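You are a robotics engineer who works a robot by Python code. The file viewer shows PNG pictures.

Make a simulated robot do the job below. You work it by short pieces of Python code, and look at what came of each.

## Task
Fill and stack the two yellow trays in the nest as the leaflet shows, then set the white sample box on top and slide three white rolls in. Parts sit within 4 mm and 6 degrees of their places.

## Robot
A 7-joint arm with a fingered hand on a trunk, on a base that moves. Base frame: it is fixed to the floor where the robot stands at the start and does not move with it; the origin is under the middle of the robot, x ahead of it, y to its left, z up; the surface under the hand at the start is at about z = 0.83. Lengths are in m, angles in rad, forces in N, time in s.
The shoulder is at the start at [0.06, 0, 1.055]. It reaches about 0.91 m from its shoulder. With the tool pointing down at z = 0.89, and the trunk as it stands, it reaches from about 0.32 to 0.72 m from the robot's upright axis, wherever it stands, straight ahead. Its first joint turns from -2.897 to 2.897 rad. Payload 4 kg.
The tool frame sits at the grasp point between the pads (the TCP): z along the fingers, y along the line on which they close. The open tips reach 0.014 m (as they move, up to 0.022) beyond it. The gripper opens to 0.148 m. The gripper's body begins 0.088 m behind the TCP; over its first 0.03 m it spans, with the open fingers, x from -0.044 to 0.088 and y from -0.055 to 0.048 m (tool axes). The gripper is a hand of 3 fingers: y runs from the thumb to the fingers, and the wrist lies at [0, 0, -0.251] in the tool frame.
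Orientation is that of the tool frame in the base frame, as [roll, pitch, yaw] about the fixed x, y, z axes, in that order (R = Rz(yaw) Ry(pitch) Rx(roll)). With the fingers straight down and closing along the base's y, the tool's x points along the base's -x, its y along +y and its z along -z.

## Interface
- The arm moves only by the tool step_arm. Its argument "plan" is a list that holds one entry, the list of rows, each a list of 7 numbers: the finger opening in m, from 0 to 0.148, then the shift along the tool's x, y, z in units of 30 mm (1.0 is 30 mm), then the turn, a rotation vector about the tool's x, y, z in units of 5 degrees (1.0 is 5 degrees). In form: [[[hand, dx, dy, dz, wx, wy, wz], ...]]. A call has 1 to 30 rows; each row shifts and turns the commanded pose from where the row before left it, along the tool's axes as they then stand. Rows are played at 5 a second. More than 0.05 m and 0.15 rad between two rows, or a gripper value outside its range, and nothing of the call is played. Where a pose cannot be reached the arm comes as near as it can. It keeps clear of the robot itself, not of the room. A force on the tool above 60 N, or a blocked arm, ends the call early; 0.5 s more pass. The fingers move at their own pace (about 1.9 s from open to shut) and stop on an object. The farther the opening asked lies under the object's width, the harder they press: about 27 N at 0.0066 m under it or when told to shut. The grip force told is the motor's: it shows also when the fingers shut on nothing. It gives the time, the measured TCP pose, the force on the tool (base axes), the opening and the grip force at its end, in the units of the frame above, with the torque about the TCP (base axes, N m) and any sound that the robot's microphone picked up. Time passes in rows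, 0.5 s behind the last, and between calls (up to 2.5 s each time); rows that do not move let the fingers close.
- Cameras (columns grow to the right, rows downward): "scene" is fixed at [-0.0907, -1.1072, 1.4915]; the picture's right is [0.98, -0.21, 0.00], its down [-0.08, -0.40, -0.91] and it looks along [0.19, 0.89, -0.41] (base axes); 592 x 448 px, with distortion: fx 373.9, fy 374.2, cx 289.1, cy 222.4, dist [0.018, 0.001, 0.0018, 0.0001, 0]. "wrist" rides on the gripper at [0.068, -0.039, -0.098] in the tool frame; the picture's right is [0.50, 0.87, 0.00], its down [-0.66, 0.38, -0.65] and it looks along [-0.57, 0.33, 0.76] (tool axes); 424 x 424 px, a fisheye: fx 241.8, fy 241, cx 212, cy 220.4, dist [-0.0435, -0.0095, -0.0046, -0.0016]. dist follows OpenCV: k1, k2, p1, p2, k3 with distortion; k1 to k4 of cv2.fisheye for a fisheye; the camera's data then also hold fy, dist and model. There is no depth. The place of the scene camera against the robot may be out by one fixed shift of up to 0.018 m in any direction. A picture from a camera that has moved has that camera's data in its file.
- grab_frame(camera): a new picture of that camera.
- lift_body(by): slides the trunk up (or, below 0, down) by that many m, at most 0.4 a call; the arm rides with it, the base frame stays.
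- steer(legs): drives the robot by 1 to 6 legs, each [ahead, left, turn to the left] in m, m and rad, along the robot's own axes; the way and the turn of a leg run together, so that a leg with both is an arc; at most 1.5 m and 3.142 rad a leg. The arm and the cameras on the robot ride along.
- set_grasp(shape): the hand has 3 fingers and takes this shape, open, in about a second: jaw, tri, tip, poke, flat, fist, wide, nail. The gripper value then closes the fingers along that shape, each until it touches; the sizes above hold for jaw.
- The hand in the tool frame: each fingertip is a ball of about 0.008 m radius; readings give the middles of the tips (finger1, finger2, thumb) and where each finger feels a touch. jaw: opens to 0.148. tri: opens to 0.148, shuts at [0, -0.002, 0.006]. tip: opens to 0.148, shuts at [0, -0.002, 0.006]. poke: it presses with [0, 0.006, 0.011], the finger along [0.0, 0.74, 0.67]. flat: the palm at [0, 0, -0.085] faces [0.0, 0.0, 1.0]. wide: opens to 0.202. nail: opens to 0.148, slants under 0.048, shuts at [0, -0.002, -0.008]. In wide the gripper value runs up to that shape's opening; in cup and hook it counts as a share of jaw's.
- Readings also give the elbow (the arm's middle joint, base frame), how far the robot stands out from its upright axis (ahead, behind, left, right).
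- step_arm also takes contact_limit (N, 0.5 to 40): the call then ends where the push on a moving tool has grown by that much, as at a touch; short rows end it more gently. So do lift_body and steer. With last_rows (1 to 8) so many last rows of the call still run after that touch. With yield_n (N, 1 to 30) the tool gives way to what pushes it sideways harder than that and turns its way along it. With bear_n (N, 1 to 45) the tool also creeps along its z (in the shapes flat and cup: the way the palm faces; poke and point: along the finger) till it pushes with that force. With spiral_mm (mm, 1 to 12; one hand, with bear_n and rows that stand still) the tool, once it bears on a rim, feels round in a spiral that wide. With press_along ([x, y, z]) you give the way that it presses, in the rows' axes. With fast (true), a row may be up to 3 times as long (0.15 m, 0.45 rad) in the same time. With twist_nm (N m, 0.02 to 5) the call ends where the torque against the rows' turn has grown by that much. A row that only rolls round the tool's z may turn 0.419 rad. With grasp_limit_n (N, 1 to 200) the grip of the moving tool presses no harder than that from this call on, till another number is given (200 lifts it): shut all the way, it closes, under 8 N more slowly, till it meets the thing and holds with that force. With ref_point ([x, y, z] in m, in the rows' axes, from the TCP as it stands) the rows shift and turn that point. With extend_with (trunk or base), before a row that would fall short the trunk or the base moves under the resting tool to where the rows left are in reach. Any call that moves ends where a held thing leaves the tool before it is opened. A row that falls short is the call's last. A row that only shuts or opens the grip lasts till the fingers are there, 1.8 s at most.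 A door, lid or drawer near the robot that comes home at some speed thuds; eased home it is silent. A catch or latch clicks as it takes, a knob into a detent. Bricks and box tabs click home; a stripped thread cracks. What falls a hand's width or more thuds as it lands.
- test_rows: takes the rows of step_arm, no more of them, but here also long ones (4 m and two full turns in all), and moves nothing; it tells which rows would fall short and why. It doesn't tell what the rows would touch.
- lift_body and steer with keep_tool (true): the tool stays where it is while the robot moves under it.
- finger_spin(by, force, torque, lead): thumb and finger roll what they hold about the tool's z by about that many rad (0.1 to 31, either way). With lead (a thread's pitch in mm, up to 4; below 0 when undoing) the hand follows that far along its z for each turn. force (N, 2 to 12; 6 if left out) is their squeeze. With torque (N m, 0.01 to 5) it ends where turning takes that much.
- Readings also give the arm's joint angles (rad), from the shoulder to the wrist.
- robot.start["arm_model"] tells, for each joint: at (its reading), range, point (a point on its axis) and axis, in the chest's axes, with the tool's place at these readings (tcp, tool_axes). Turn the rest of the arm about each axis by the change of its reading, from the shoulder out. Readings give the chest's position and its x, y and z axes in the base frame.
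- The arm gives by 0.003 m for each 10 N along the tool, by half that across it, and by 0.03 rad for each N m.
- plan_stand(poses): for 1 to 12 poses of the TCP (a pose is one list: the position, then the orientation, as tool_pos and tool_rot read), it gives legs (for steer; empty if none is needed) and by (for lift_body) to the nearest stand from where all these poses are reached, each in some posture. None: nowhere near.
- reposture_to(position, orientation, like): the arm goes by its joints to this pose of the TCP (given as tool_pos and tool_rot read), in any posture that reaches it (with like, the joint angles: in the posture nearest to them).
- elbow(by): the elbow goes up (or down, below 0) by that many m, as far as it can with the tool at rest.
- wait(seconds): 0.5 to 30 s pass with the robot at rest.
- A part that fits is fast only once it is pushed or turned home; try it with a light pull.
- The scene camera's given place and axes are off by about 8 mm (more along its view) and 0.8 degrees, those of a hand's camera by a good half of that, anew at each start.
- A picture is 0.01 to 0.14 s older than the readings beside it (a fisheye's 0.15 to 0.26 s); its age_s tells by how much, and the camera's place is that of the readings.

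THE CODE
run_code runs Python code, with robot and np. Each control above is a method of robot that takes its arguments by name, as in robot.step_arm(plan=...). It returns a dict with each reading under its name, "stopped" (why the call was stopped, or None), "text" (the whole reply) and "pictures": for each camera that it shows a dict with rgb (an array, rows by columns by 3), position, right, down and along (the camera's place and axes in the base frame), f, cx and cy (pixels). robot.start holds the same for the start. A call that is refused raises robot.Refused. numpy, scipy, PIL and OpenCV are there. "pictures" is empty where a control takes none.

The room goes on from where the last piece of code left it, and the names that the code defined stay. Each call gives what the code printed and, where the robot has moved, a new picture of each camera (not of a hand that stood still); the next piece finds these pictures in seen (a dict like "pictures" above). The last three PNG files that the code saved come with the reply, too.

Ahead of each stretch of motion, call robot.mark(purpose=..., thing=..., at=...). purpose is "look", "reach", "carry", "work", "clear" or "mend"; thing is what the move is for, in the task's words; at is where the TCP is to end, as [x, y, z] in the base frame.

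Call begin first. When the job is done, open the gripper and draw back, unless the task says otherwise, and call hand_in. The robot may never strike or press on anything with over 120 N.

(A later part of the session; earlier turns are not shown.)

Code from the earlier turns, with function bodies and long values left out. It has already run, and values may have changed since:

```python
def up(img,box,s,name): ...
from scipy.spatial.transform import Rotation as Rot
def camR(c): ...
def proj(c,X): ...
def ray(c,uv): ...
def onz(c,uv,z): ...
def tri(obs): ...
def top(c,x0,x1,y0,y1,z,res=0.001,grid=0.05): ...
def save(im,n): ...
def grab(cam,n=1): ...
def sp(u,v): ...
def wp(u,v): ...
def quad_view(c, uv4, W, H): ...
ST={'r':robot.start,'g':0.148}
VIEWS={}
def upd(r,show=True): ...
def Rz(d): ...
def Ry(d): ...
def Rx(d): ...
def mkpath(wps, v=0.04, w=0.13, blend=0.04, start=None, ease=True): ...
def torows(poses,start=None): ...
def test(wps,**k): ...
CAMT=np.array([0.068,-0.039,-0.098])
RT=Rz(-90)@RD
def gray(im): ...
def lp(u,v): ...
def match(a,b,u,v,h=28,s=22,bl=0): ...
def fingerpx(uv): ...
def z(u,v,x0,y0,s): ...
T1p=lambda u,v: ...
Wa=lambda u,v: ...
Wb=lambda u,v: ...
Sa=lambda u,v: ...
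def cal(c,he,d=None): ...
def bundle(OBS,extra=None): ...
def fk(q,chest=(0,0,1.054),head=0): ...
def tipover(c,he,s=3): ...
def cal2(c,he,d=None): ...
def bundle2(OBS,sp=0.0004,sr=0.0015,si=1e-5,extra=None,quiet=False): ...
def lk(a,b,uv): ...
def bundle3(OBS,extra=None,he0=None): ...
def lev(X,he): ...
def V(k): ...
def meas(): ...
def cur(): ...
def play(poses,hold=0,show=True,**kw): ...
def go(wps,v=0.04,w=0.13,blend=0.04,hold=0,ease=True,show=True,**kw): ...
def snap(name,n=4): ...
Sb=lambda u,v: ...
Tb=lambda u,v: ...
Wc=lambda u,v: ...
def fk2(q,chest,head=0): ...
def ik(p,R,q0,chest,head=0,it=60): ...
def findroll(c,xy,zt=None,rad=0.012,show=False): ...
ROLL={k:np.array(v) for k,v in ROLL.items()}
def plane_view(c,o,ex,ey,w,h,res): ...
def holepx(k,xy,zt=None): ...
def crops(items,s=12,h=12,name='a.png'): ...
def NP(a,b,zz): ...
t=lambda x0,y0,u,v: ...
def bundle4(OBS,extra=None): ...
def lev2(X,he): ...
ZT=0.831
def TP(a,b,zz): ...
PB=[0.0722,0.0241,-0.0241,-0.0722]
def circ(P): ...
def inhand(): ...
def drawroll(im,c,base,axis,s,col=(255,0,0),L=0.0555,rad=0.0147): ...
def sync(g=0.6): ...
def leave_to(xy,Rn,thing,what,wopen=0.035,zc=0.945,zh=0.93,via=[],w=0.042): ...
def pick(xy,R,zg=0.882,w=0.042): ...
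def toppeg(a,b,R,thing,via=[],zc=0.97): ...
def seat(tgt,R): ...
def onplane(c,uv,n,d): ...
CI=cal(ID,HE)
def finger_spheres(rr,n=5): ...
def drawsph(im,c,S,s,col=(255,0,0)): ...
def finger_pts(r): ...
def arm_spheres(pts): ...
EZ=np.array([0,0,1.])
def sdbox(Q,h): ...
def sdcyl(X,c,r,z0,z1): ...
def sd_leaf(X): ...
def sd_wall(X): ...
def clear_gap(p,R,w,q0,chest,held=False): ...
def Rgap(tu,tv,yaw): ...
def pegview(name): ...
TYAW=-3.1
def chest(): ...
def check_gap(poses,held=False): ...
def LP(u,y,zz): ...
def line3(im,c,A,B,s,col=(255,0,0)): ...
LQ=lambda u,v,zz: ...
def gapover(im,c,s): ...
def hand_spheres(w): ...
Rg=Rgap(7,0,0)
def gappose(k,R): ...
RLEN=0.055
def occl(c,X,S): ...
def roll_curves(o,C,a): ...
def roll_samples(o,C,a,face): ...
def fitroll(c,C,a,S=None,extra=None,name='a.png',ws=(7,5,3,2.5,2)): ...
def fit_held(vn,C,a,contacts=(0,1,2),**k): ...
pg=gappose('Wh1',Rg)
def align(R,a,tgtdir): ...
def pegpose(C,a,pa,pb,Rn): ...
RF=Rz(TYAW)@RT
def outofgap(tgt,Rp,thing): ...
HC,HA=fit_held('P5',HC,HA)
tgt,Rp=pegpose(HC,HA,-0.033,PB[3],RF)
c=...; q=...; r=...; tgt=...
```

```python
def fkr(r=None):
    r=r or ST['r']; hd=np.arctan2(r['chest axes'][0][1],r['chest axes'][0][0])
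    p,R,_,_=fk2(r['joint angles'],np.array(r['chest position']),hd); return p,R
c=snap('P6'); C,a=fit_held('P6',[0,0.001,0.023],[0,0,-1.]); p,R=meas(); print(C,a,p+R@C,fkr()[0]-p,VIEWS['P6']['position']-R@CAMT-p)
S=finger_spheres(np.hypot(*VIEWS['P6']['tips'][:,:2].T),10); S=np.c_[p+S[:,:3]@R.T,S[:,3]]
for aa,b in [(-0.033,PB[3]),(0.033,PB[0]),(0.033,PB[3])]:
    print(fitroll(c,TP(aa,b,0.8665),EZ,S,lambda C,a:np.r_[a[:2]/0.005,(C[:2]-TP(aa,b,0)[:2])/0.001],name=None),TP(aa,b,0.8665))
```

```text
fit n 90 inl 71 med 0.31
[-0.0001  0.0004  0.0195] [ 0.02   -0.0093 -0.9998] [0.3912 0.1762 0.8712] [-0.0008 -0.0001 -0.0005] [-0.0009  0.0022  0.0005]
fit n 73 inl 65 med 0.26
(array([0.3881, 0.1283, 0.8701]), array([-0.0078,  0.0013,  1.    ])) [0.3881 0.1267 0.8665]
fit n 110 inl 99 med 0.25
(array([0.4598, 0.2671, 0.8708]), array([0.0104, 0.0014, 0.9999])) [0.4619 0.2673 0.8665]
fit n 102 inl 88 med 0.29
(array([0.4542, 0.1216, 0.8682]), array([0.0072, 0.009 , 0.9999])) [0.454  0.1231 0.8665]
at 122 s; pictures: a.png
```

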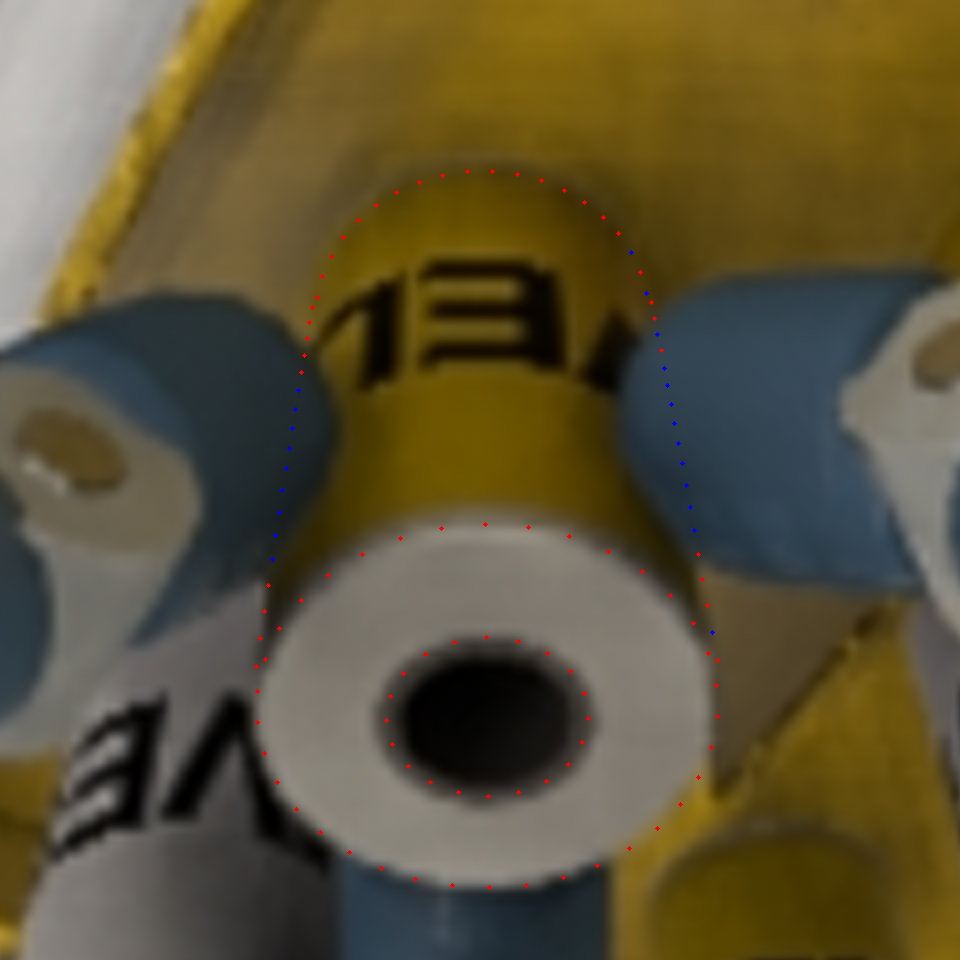

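```python
def intogap(k,Rg,thing,prev,wopen=0.034):
    p,R=cur(); pg=gappose(k,Rg); Rc=Rgap(8,0,0)
    w1=[([p[0],p[1],0.95],R,wopen),(LP(0.10,0.155,0.95),Rgap(10,0,0),0.038),(LP(0.20,0.125,0.94),Rgap(10,0,0),0.038),(LP(0.231,0.075,0.93),Rc,0.038),(LP(0.232,pg[1]+0.08,0.925),Rc,0.038),(pg+[-0.002,0,0.036],Rg,0.038)]
    P=mkpath(w1,v=0.034,blend=0.025); d=check_gap(P); print(len(P),'min',d[:,3:].min(0),'max',d[:,3:].max(0))
    if d[:,3].max()<0.001 and d[:,5:7].min()>0.006:
        robot.mark(purpose='clear',thing=prev,at=[p[0],p[1],0.93])
        play([(p,R,wopen)],show=False)
        robot.mark(purpose='reach',thing=thing,at=pg.tolist())
        return play(P,hold=3)
ROLL['Wh2']=np.array([0.7473,-0.2085]); Rg=Rgap(8,0,0)
r=intogap('Wh2',Rg,'white roll behind the leaflet','yellow roll')
c=snap('G4'); q=findroll(c,ROLL['Wh2']); print(q,findroll(c,ROLL['Yh3']))
S=grab('scene',6); up(S['rgb'],(400,130,560,280),7,'b.png')
print(r['joint angles'],r['elbow'])
```

```text
23 min [0.     0.0023 0.0144 0.0254 0.4022] max [0.     0.364  0.1513 0.257  0.6427]
t 128.1 pos [0.7437, -0.209, 0.9197] rot [2.994, -0.001, 1.511] F [0.7, -0.3, 0.1] w 0.0382 gf 0.0 stop None
   | mean force: [-0.07, -0.11, 0.19]
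   | joints allow a turn about the tool's z of: [3.491, -3.316]
   err mm [ 0.2 -0.6  0.4] deg [ 0.03 -0.46  0.15]
(array([ 0.7475, -0.2093]), 77.1, 12.9, 48) (array([ 0.7278, -0.3347]), 107.6, 12.6, 48)
[0.22, 1.066, 0.101, 0.979, -0.089, 0.953, -0.07] [0.4042, -0.1651, 1.2839]
at 128 s; pictures: scene, wrist, b.png
```

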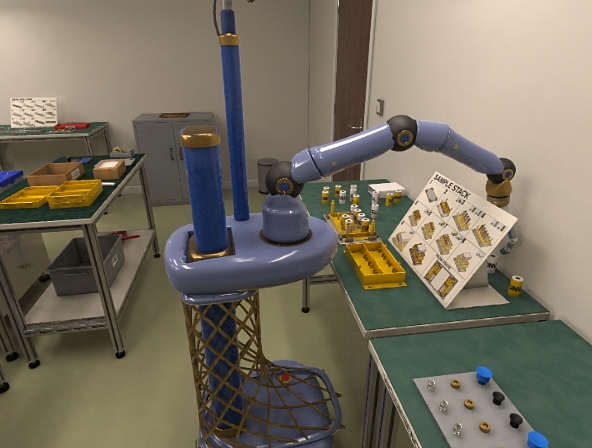

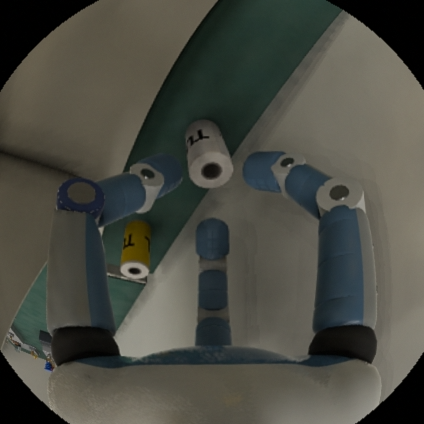

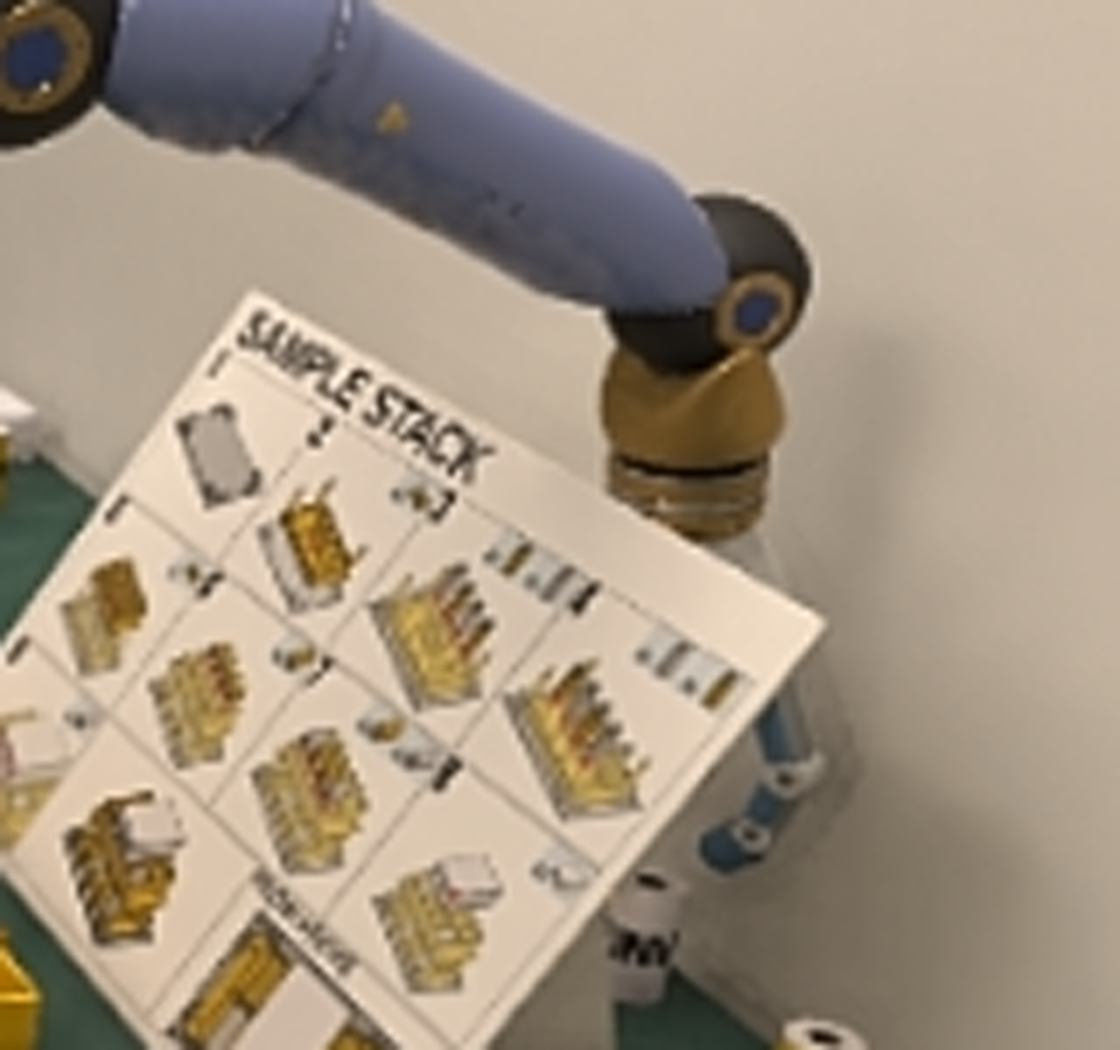

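```python
def gap_pick_place(k,Rg,b,thing,tag):
    global HC,HA,tgt,Rp
    pg=gappose(k,Rg); sync(0.6)
    r=go([(pg,Rg,None)],v=0.005,ease=False,contact_limit=4)
    if r['stopped']: return False
    r=play([(pg,Rg,0.0)],hold=2,grasp_limit_n=10); snap(tag+'g')
    if not 0.02<r['gripper_width']<0.031: return False
    p,R=meas(); HC,HA=fit_held(tag+'g',R.T@(np.r_[ROLL[k],ZT+0.0275]-p),R.T@EZ,name='b.png'); print(HC,HA)
    tgt,Rp=pegpose(HC,HA,-0.033,b,RF)
    r=outofgap(tgt,Rp,thing)
    if r is None or r['stopped']: return False
    snap(tag+'p'); C,A=fit_held(tag+'p',HC,HA); print(C,A)
    if np.linalg.norm(C-HC)>0.003 or np.linalg.norm(A-HA)>0.06: return False
    HC,HA=(C+HC)/2,(A+HA)/2; tgt,Rp=pegpose(HC,HA,-0.033,b,RF); tgt[2]+=0.0015
    return seat(tgt,Rp)
ROLL['Wh2']=q[0]
ok=gap_pick_place('Wh2',Rg,PB[1],'white roll','Wh2'); print(ok)
```

```text
t 130.1 pos [0.7464, -0.2082, 0.8843] rot [3.005, -0.002, 1.509] F [-0.2, -0.3, 0.9] w 0.0382 gf 0.0 stop None
   | joints allow a turn about the tool's z of: [3.491, -3.316]
   err mm [0.8 0.9 1. ] deg [0.13 0.17 0.04]
t 131.4 pos [0.7464, -0.208, 0.8841] rot [3.003, -0.002, 1.508] F [0.7, 0.2, -0.5] w 0.0258 gf 10.0 stop None
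   | mean force: [-0.02, -0.16, 0.17]
   | touch: [[0.0136, 0.0075, 0.0049], [-0.0119, 0.0074, 0.0059], [-0.0003, -0.0147, 0.0054]]
   | joints allow a turn about the tool's z of: [3.491, -3.316]
   err mm [0.8 1.1 0.8] deg [ 0.12  0.05 -0.02]
fit n 99 inl 84 med 0.24
[ 0.0003 -0.0026  0.0258] [ 0.0126  0.0892 -0.9959]
26 min [0.     0.0006 0.0171 0.02   0.4217] max [0.     0.3732 0.1814 0.2892 0.6425]
t 137.1 pos [0.3942, 0.2236, 0.9276] rot [3.053, -0.01, 1.515] F [-0.3, 0.9, -1.2] w 0.0259 gf 9.8 stop None
   | mean force: [0.1, -0.5, -0.61]
   | touch: [[0.0132, 0.0081, 0.0056], [-0.0128, 0.008, 0.0068], [0.0003, -0.0137, 0.0043]]
   | joints allow a turn about the tool's z of: [2.967, -4.887]
   err mm [ 0.5  1.4 -0.8] deg [-0.15  0.05 -0.13]
fit n 95 inl 76 med 0.27
[ 0.0013 -0.0019  0.0244] [ 0.0065  0.0873 -0.9962]
t 139.4 pos [0.393, 0.2234, 0.8934] rot [3.053, -0.01, 1.515] F [-0.1, 0.5, 0.6] w 0.026 gf 10.6 stop stopped in row 8: the force on the tool changed by as much as was asked; the commanded pose now lies on the row's line, as far along as the tool got
   | touch: [[0.0124, 0.0077, 0.005], [-0.012, 0.0079, 0.0062], [0.0, -0.014, 0.0064]]
   | joints allow a turn about the tool's z of: [2.967, -4.887]
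   | stopped in row 8: the force on the tool changed by as much as was asked; the commanded pose now lies on the row's line, as far along as the tool got
   err mm [-0.4  1.6  4.2] deg [ 0.03 -0.01 -0.12]
seat dz 0.0002
True
at 139 s; pictures: scene, wrist, b.png, a.png
```

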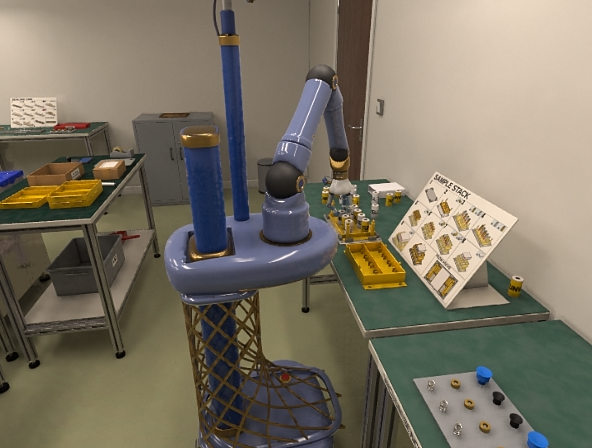

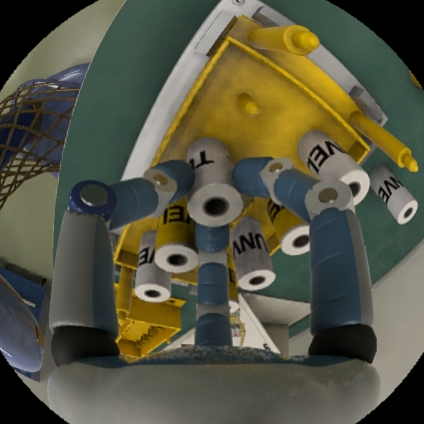

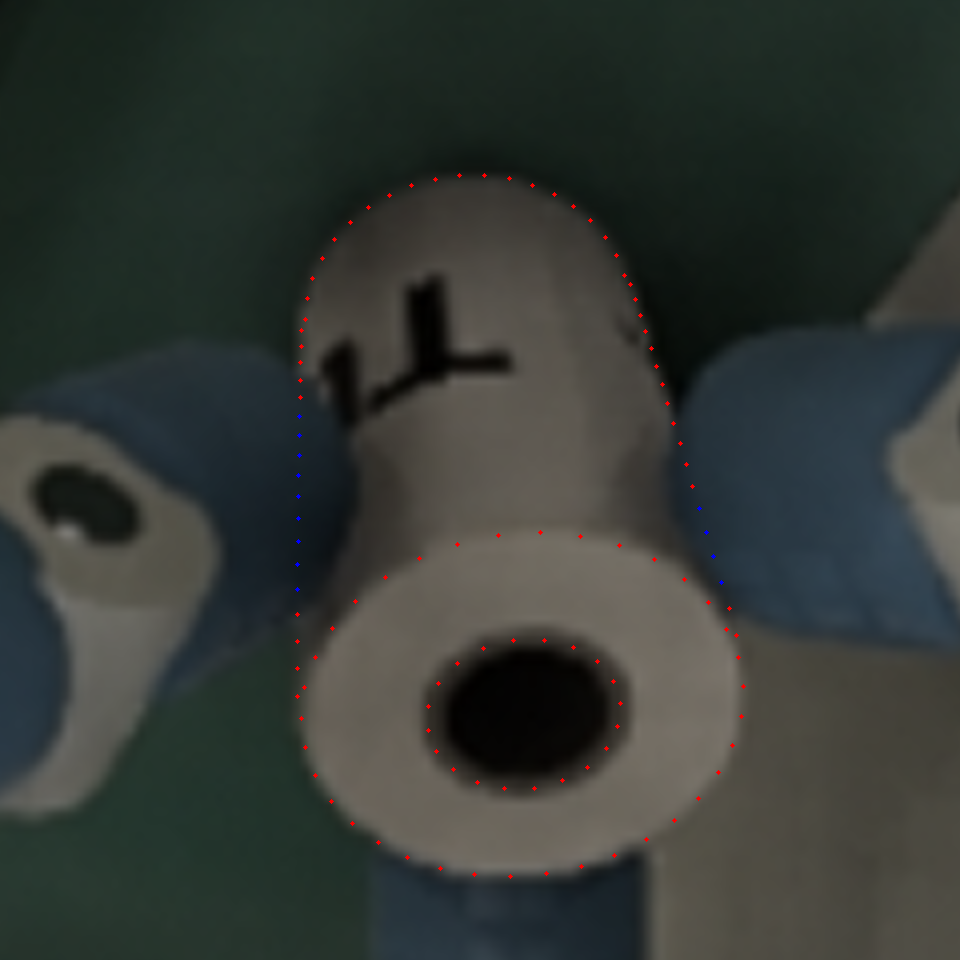

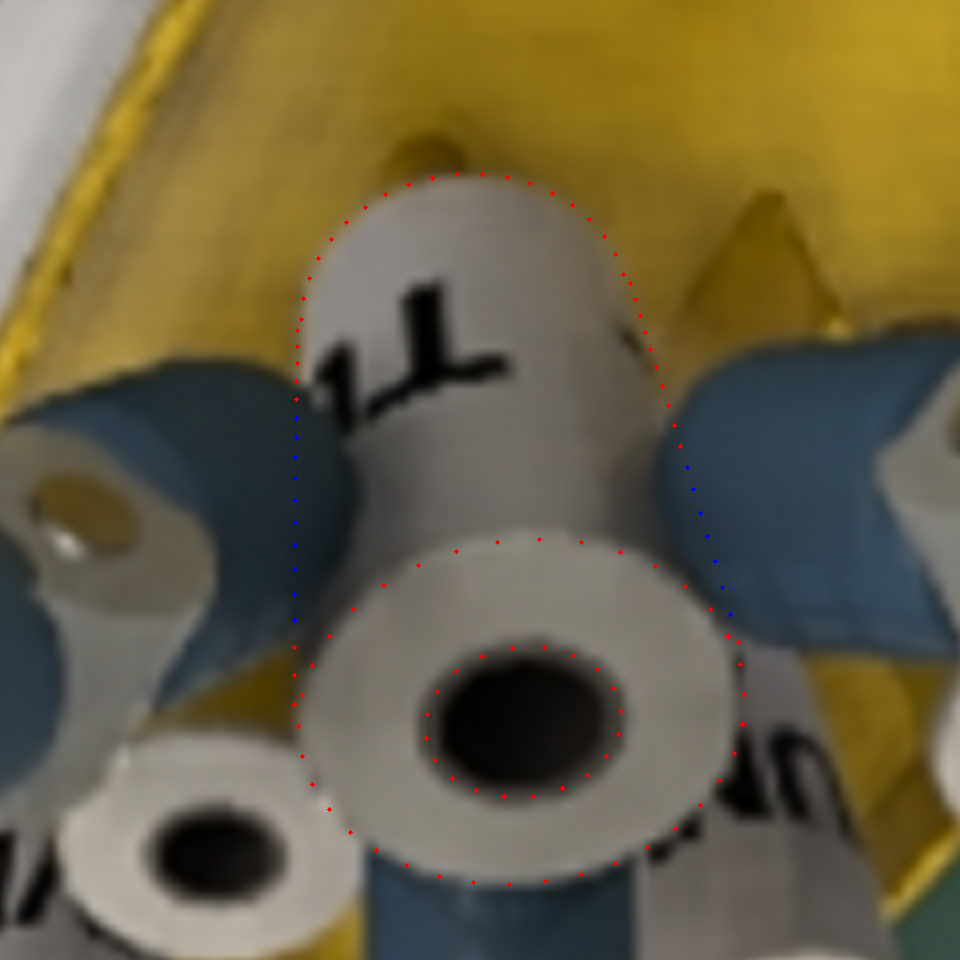

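```python
ROLL['Yh3']=np.array([0.7274,-0.3355]); Rg=Rgap(6.5,0,0)
r=intogap('Yh3',Rg,'yellow roll behind the leaflet','white roll')
c=snap('G5'); q=findroll(c,ROLL['Yh3']); print(q)
print(r['joint angles'],r['elbow'])
ROLL['Yh3']=q[0]; print(clear_gap(gappose('Yh3',Rg),Rg,0.038,np.array(r['joint angles']),chest()))
```

```text
27 min [0.     0.0071 0.0104 0.0215 0.4222] max [0.     0.3739 0.1806 0.2765 0.6433]
t 146.8 pos [0.7267, -0.3369, 0.922] rot [3.021, 0.004, 1.509] F [-0.3, -0.3, -0.2] w 0.0366 gf 0.0 stop None
   | mean force: [0.3, -0.28, 0.06]
   | joints allow a turn about the tool's z of: [3.491, -2.967]
   err mm [ 3.  -1.5  2.7] deg [-0.25 -0.39  0.04]
(array([ 0.7272, -0.3367]), 86.4, 13.1, 48)
[0.414, 1.185, 0.117, 0.731, -0.082, 1.115, -0.281] [0.4001, -0.2238, 1.2477]
{'q': array([ 0.4131,  1.2419,  0.1149,  0.7323, -0.084 ,  1.0626, -0.2822]), 'e': np.float64(1.111850528847431e-06), 'wall': np.float64(0.009475720570543309), 'leafH': np.float64(0.013823856104122935), 'leafA': np.float64(0.013645616540570199), 'reach': np.float64(0.6424113283596041)}
at 147 s; pictures: scene, wrist
```

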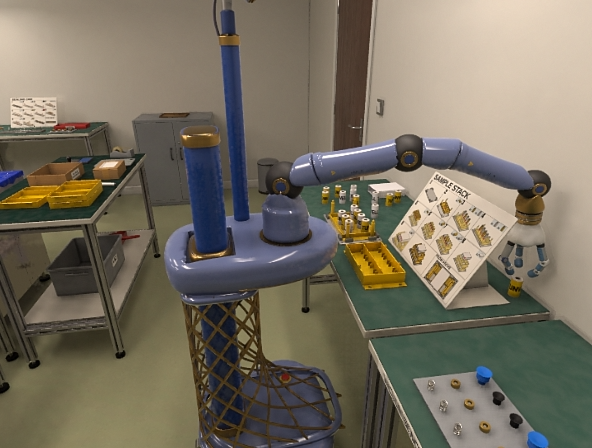

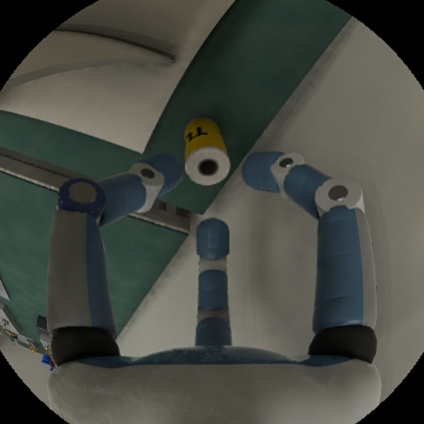

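```python
ok=gap_pick_place('Yh3',Rg,PB[0],'yellow roll','Yh3'); print(ok)
```

```text
t 148.8 pos [0.7256, -0.3358, 0.8836] rot [3.033, 0.001, 1.508] F [0.3, -0.3, -0.8] w 0.0366 gf 0.0 stop None
   | joints allow a turn about the tool's z of: [3.491, -2.967]
   err mm [0.  0.8 0.3] deg [-0.04  0.28 -0.02]
t 150.2 pos [0.7256, -0.3358, 0.8839] rot [3.033, 0.001, 1.508] F [0.5, 0.6, -0.1] w 0.0251 gf 9.7 stop None
   | mean force: [0.06, -0.04, -0.07]
   | touch: [[0.0113, 0.0077, 0.0047], [-0.0128, 0.0077, 0.0059], [-0.0007, -0.0143, 0.0064]]
   | joints allow a turn about the tool's z of: [3.491, -2.967]
   err mm [0.  0.8 0.6] deg [-0.04  0.28 -0.02]
fit n 93 inl 82 med 0.24
[ 0.0002 -0.0021  0.0254] [-0.024   0.0654 -0.9976]
30 min [0.     0.0071 0.0157 0.019  0.4729] max [0.     0.3712 0.2317 0.2847 0.6418]
t 156.7 pos [0.3937, 0.2712, 0.9282] rot [3.079, 0.024, 1.523] F [0.2, -0.4, -0.3] w 0.0256 gf 10.0 stop None
   | touch: [[0.0119, 0.0078, 0.0051], [-0.0128, 0.0069, 0.005], [-0.0008, -0.0157, 0.0063]]
   | joints allow a turn about the tool's z of: [2.793, -4.887]
t 157.2 pos [0.3936, 0.2713, 0.9284] rot [3.079, 0.024, 1.523] F [0.8, -0.5, -0.4] w 0.0251 gf 10.0 stop None
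   | mean force: [0.28, -0.04, 0.05]
   | touch: [[0.0121, 0.0061, 0.0058], [-0.0134, 0.0055, 0.0063], [-0.0007, -0.0143, 0.006]]
   | joints allow a turn about the tool's z of: [2.793, -4.887]
   err mm [-2.8  0.   0.4] deg [0.01 0.17 0.4 ]
fit n 91 inl 71 med 0.29
[-0.0013 -0.0011  0.0263] [ 0.0324  0.0422 -0.9986]
False
at 157 s; pictures: scene, wrist, b.png, a.png
```

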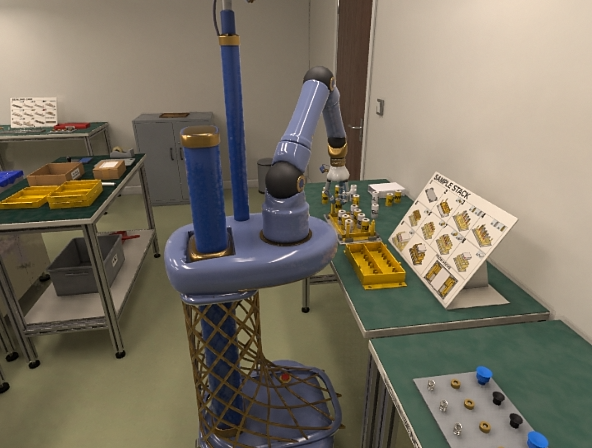

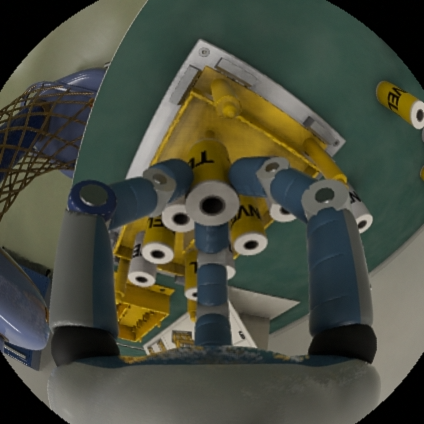

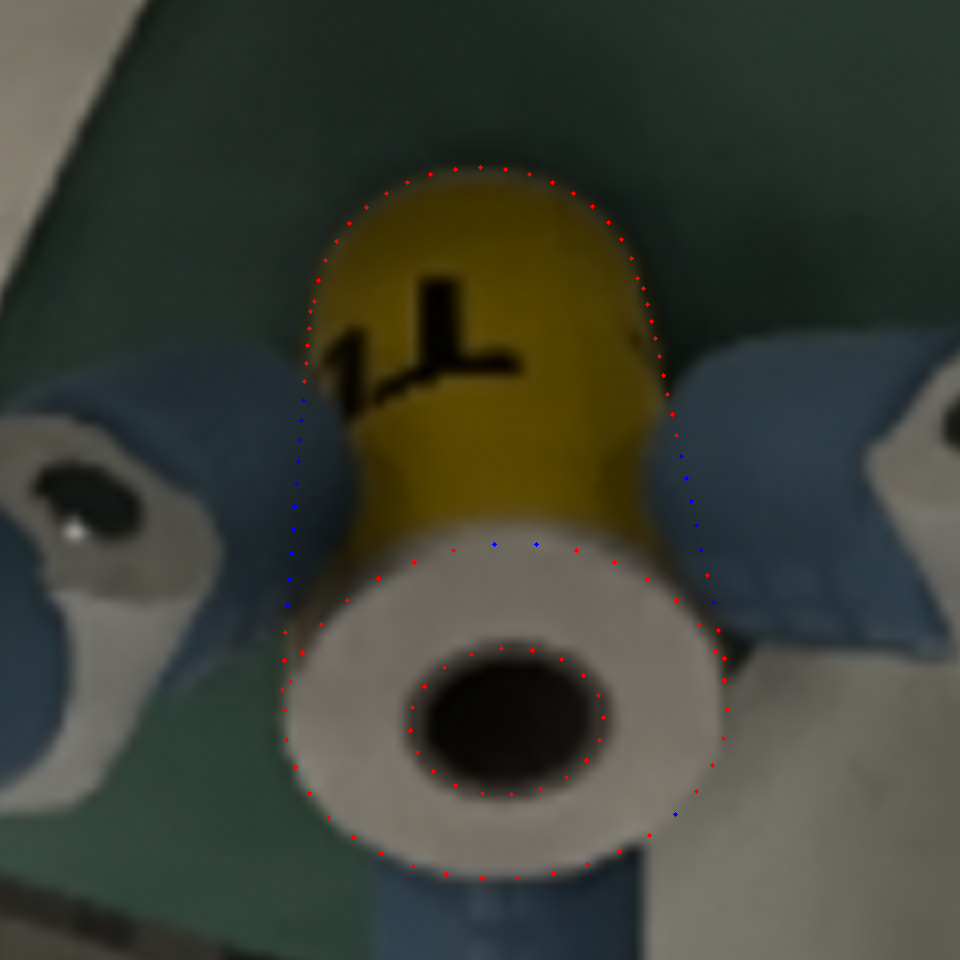

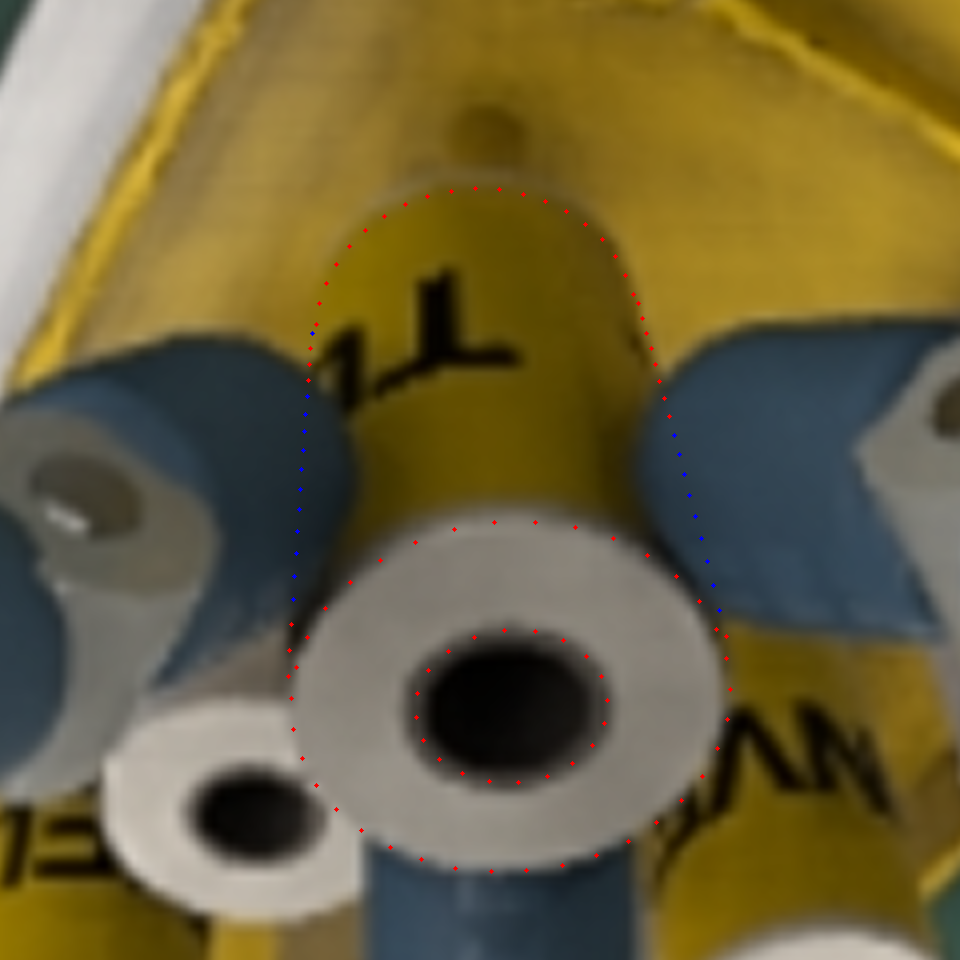

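```python
tgt,Rp=pegpose(HC,np.array([-0.01,0.06,-0.998]),-0.033,PB[0],RF); tgt[2]+=0.0015
if seat(tgt,Rp):
    UC=np.array([0.3898,-0.1075]); UY=-3.8; RU=Rz(UY)@RT
    p,R=cur()
    robot.mark(purpose='clear',thing='yellow roll',at=[p[0],p[1],0.93])
    play([(p,R,0.034)],show=False)
    robot.mark(purpose='reach',thing='upper yellow tray',at=[UC[0]+0.001,UC[1],0.8665])
    wps=[([p[0],p[1],0.95],R,0.034),([0.41,0.05,0.95],RU,0.028),([UC[0]+0.002,UC[1],0.945],RU,0.028),([UC[0]+0.002,UC[1],0.905],RU,0.028)]
    r=go(wps,blend=0.025,hold=3)
    c=snap('U2',6)
    save(top(c,0.31,0.49,-0.25,0.04,0.867,res=0.0002,grid=0.01),'a.png')
```

```text
t 159.5 pos [0.3953, 0.2705, 0.893] rot [3.078, 0.013, 1.516] F [0.8, 1.9, 0.5] w 0.0256 gf 9.9 stop stopped in row 8: the force on the tool changed by as much as was asked; the commanded pose now lies on the row's line, as far along as the tool got
   | touch: [[0.0136, 0.0074, 0.0059], [-0.013, 0.0073, 0.0054], [-0.0012, -0.0132, 0.0052]]
   | joints allow a turn about the tool's z of: [2.793, -4.887]
   | stopped in row 8: the force on the tool changed by as much as was asked; the commanded pose now lies on the row's line, as far along as the tool got
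   err mm [-1.2 -0.4  3.5] deg [-0.18 -0.19 -0.02]
seat dz -0.0005
t 164.4 pos [0.3929, -0.1077, 0.9046] rot [-3.141, -0.005, 1.504] F [-0.6, -0.4, 0.3] w 0.0278 gf 0.0 stop None
   | mean force: [-0.05, -0.03, -0.09]
   | joints allow a turn about the tool's z of: [4.014, -4.189]
   err mm [ 1.1 -0.2 -0.4] deg [ 0.29  0.01 -0.03]
at 164 s; pictures: scene, wrist, a.png
```

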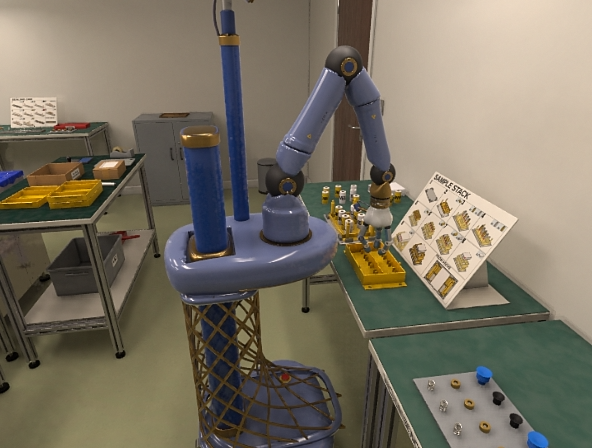

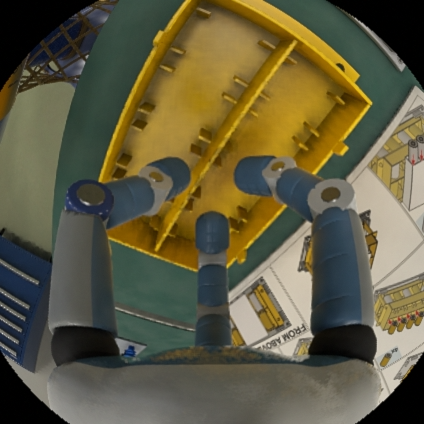

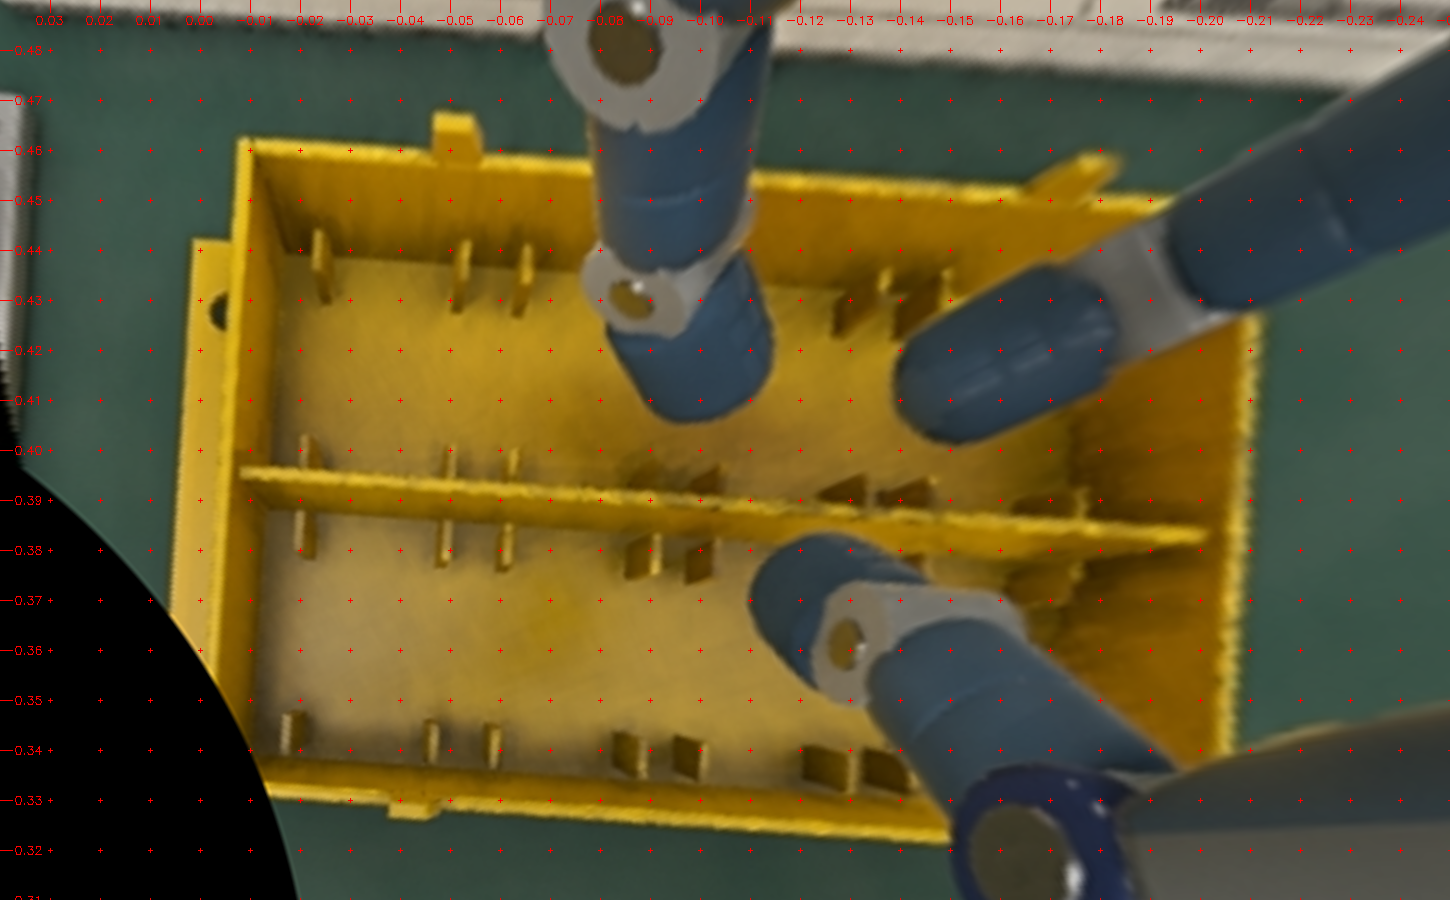

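```python
UC=np.array([0.3893,-0.1075])
print(tri([(V('U1'),proj(V('U1'),[0.3968,-0.0105,0.867])),(V('U2'),proj(V('U2'),[0.3957,-0.0085,0.867]))]),tri([(V('U1'),proj(V('U1'),[0.3838,-0.205,0.867])),(V('U2'),proj(V('U2'),[0.383,-0.201,0.867]))]))
pw=np.r_[UC,0.885]+RU@[0,0.0231,0]
robot.mark(purpose='reach',thing='upper yellow tray',at=[pw[0],pw[1],0.848])
sync(0.6)
go([(pw+[0,0,0.012],RU,0.10)],v=0.02)
r=upd(robot.set_grasp(shape='wide')); ST['g']=0.202; print(r['fingertips'])
r=go([(pw-[0,0,0.012],RU,0.188)],v=0.012,hold=4); print(r['fingertips'])
c=snap('U3',6)
up(c['rgb'],(0,0,424,424),3,'a.png')
S=grab('scene',6); up(S['rgb'],(325,190,435,300),10,'b.png')
```

```text
(array([ 0.3969, -0.0075,  0.8626]), [array([-0., -0.]), array([0.1, 0. ])]) (array([ 0.3837, -0.2057,  0.863 ]), [array([0., 0.]), array([-0., -0.])])
t 165.3 pos [0.4122, -0.1103, 0.8991] rot [-3.141, -0.005, 1.504] F [0.4, -0.1, 0.5] w 0.0844 gf 0.0 stop None
   | joints allow a turn about the tool's z of: [4.014, -4.189]
   err mm [-0.1 -1.3  2.1] deg [ 0.29  0.01 -0.03]
t 166.4 pos [0.4122, -0.1104, 0.899] rot [-3.138, 0.005, 1.503] F [-0.3, -0.5, -0.5] w 0.1728 gf 0.0 stop None
[[0.0962, 0.0544, -0.0116], [-0.0953, 0.0546, -0.0118], [0.0002, -0.1049, -0.0087]]
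t 168.1 pos [0.413, -0.1092, 0.8734] rot [-3.138, 0.005, 1.503] F [0.6, -0.1, -0.7] w 0.1888 gf 0.1 stop None
   | mean force: [-0.23, -0.34, -0.47]
   | joints allow a turn about the tool's z of: [4.014, -4.189]
   err mm [ 0.7 -0.2  0.4] deg [-0.27  0.22 -0.08]
[[0.0888, 0.0506, -0.0069], [-0.0888, 0.0507, -0.0071], [0.0004, -0.1013, -0.0083]]
at 168 s; pictures: scene, wrist, a.png, b.png
```

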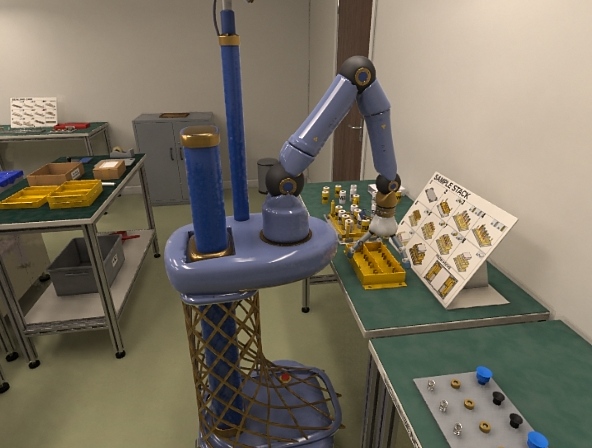

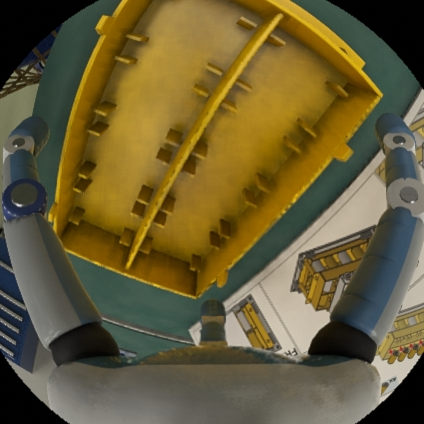

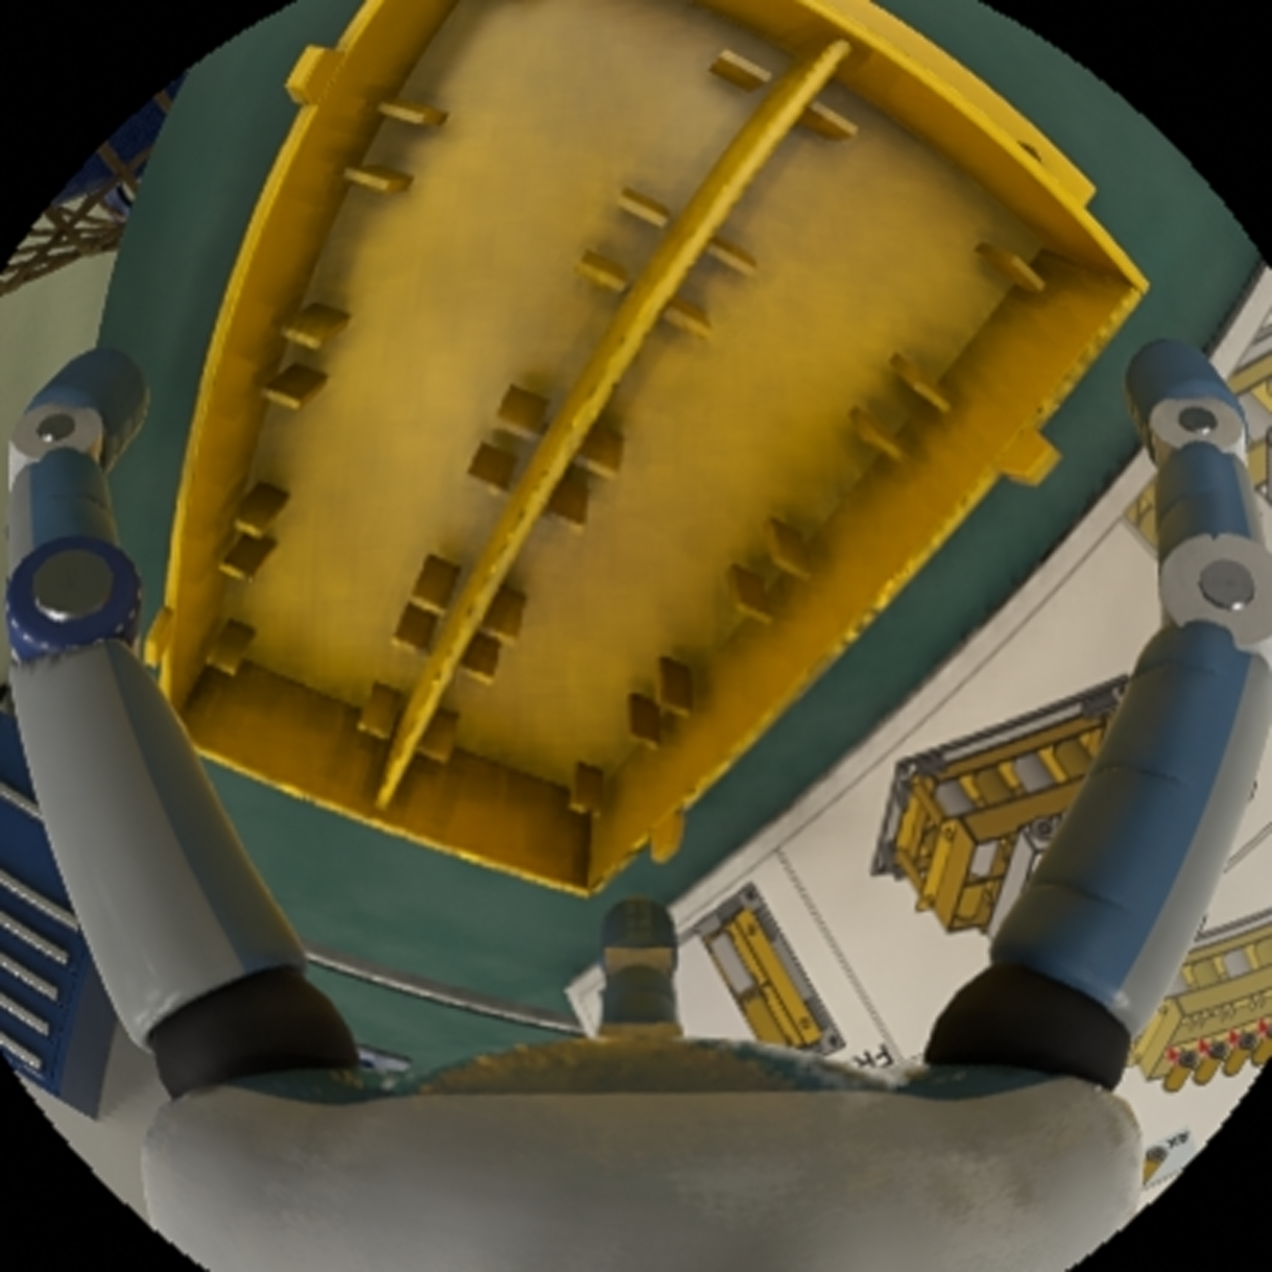

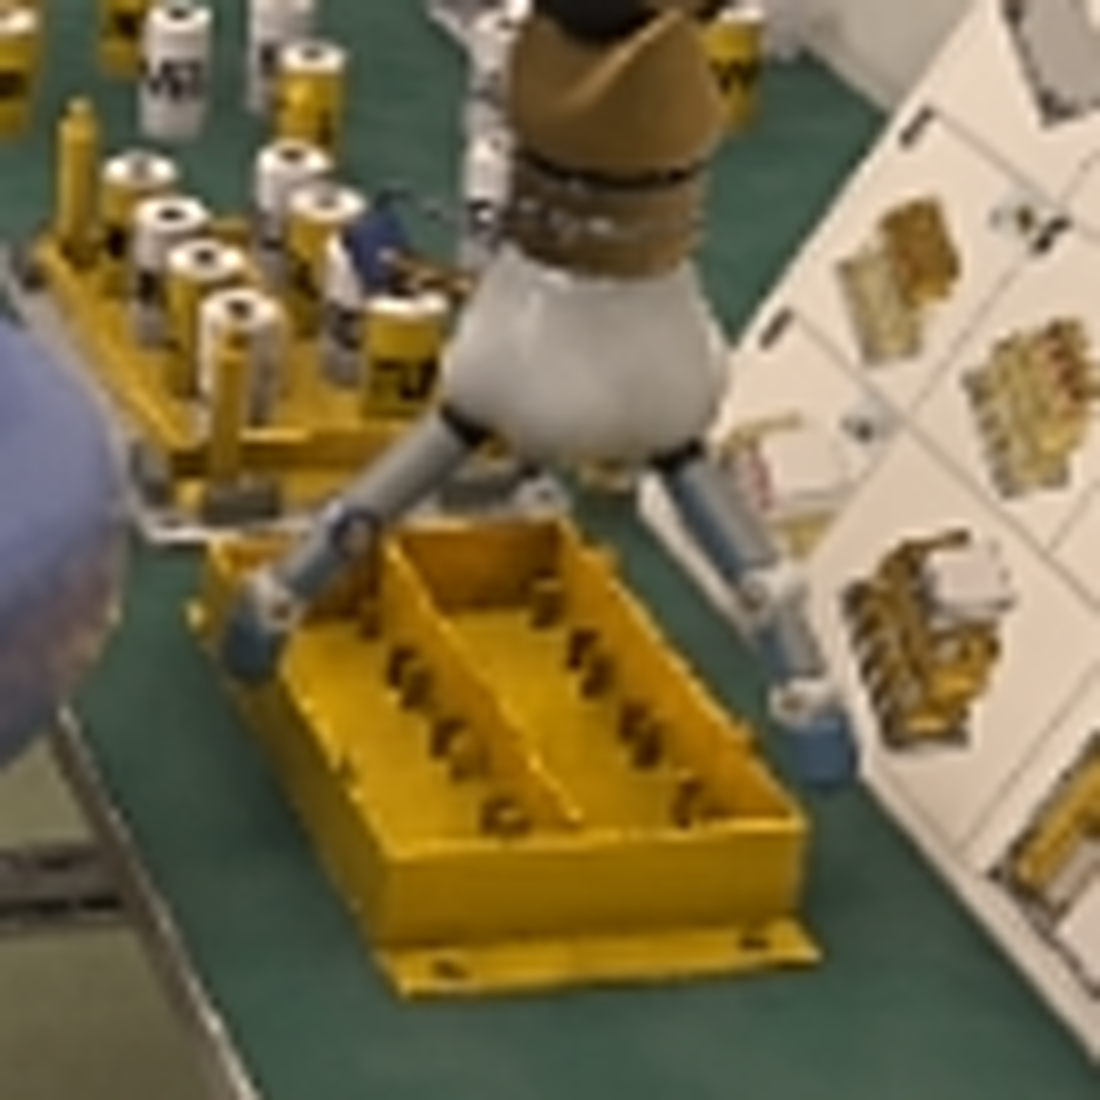

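```python
sync(0.6)
pg=np.r_[pw[:2],0.8565]
r=go([(pg,RU,None)],v=0.005,ease=False,contact_limit=3)
p,R=cur()
r=play([(p,R,0.15)],hold=3,grasp_limit_n=18); print(r['fingertips'])
c=snap('U4',6)
save(top(c,0.31,0.49,-0.25,0.04,0.867,res=0.0002,grid=0.01),'a.png')
S=grab('scene',6); up(S['rgb'],(325,190,435,300),10,'b.png')
```

```text
t 169.4 pos [0.4124, -0.1103, 0.8549] rot [-3.139, -0.003, 1.505] F [2.3, 0.6, 0.7] w 0.189 gf 0.2 stop None
   | touch: [[0.087, 0.0439, -0.0129], [-0.0856, 0.0437, -0.0137], -]
   | joints allow a turn about the tool's z of: [4.189, -4.189]
   err mm [ 0.1 -1.3 -1.6] deg [0.18 0.14 0.03]
t 171.0 pos [0.4139, -0.1095, 0.8569] rot [-3.138, -0.001, 1.51] F [3.0, 1.7, 4.7] w 0.1558 gf 17.9 stop None
   | mean force: [1.95, 0.6, 3.1]
   | touch: [[0.0708, 0.0413, -0.011], [-0.0697, 0.0389, -0.0102], [0.0002, -0.0924, -0.0124]]
   | joints allow a turn about the tool's z of: [4.189, -4.189]
   err mm [ 1.6 -0.5  0.4] deg [0.07 0.2  0.32]
[[0.0714, 0.0476, 0.0022], [-0.0696, 0.0462, 0.0029], [-0.0004, -0.0978, -0.0037]]
at 171 s; pictures: scene, wrist, a.png, b.png
```

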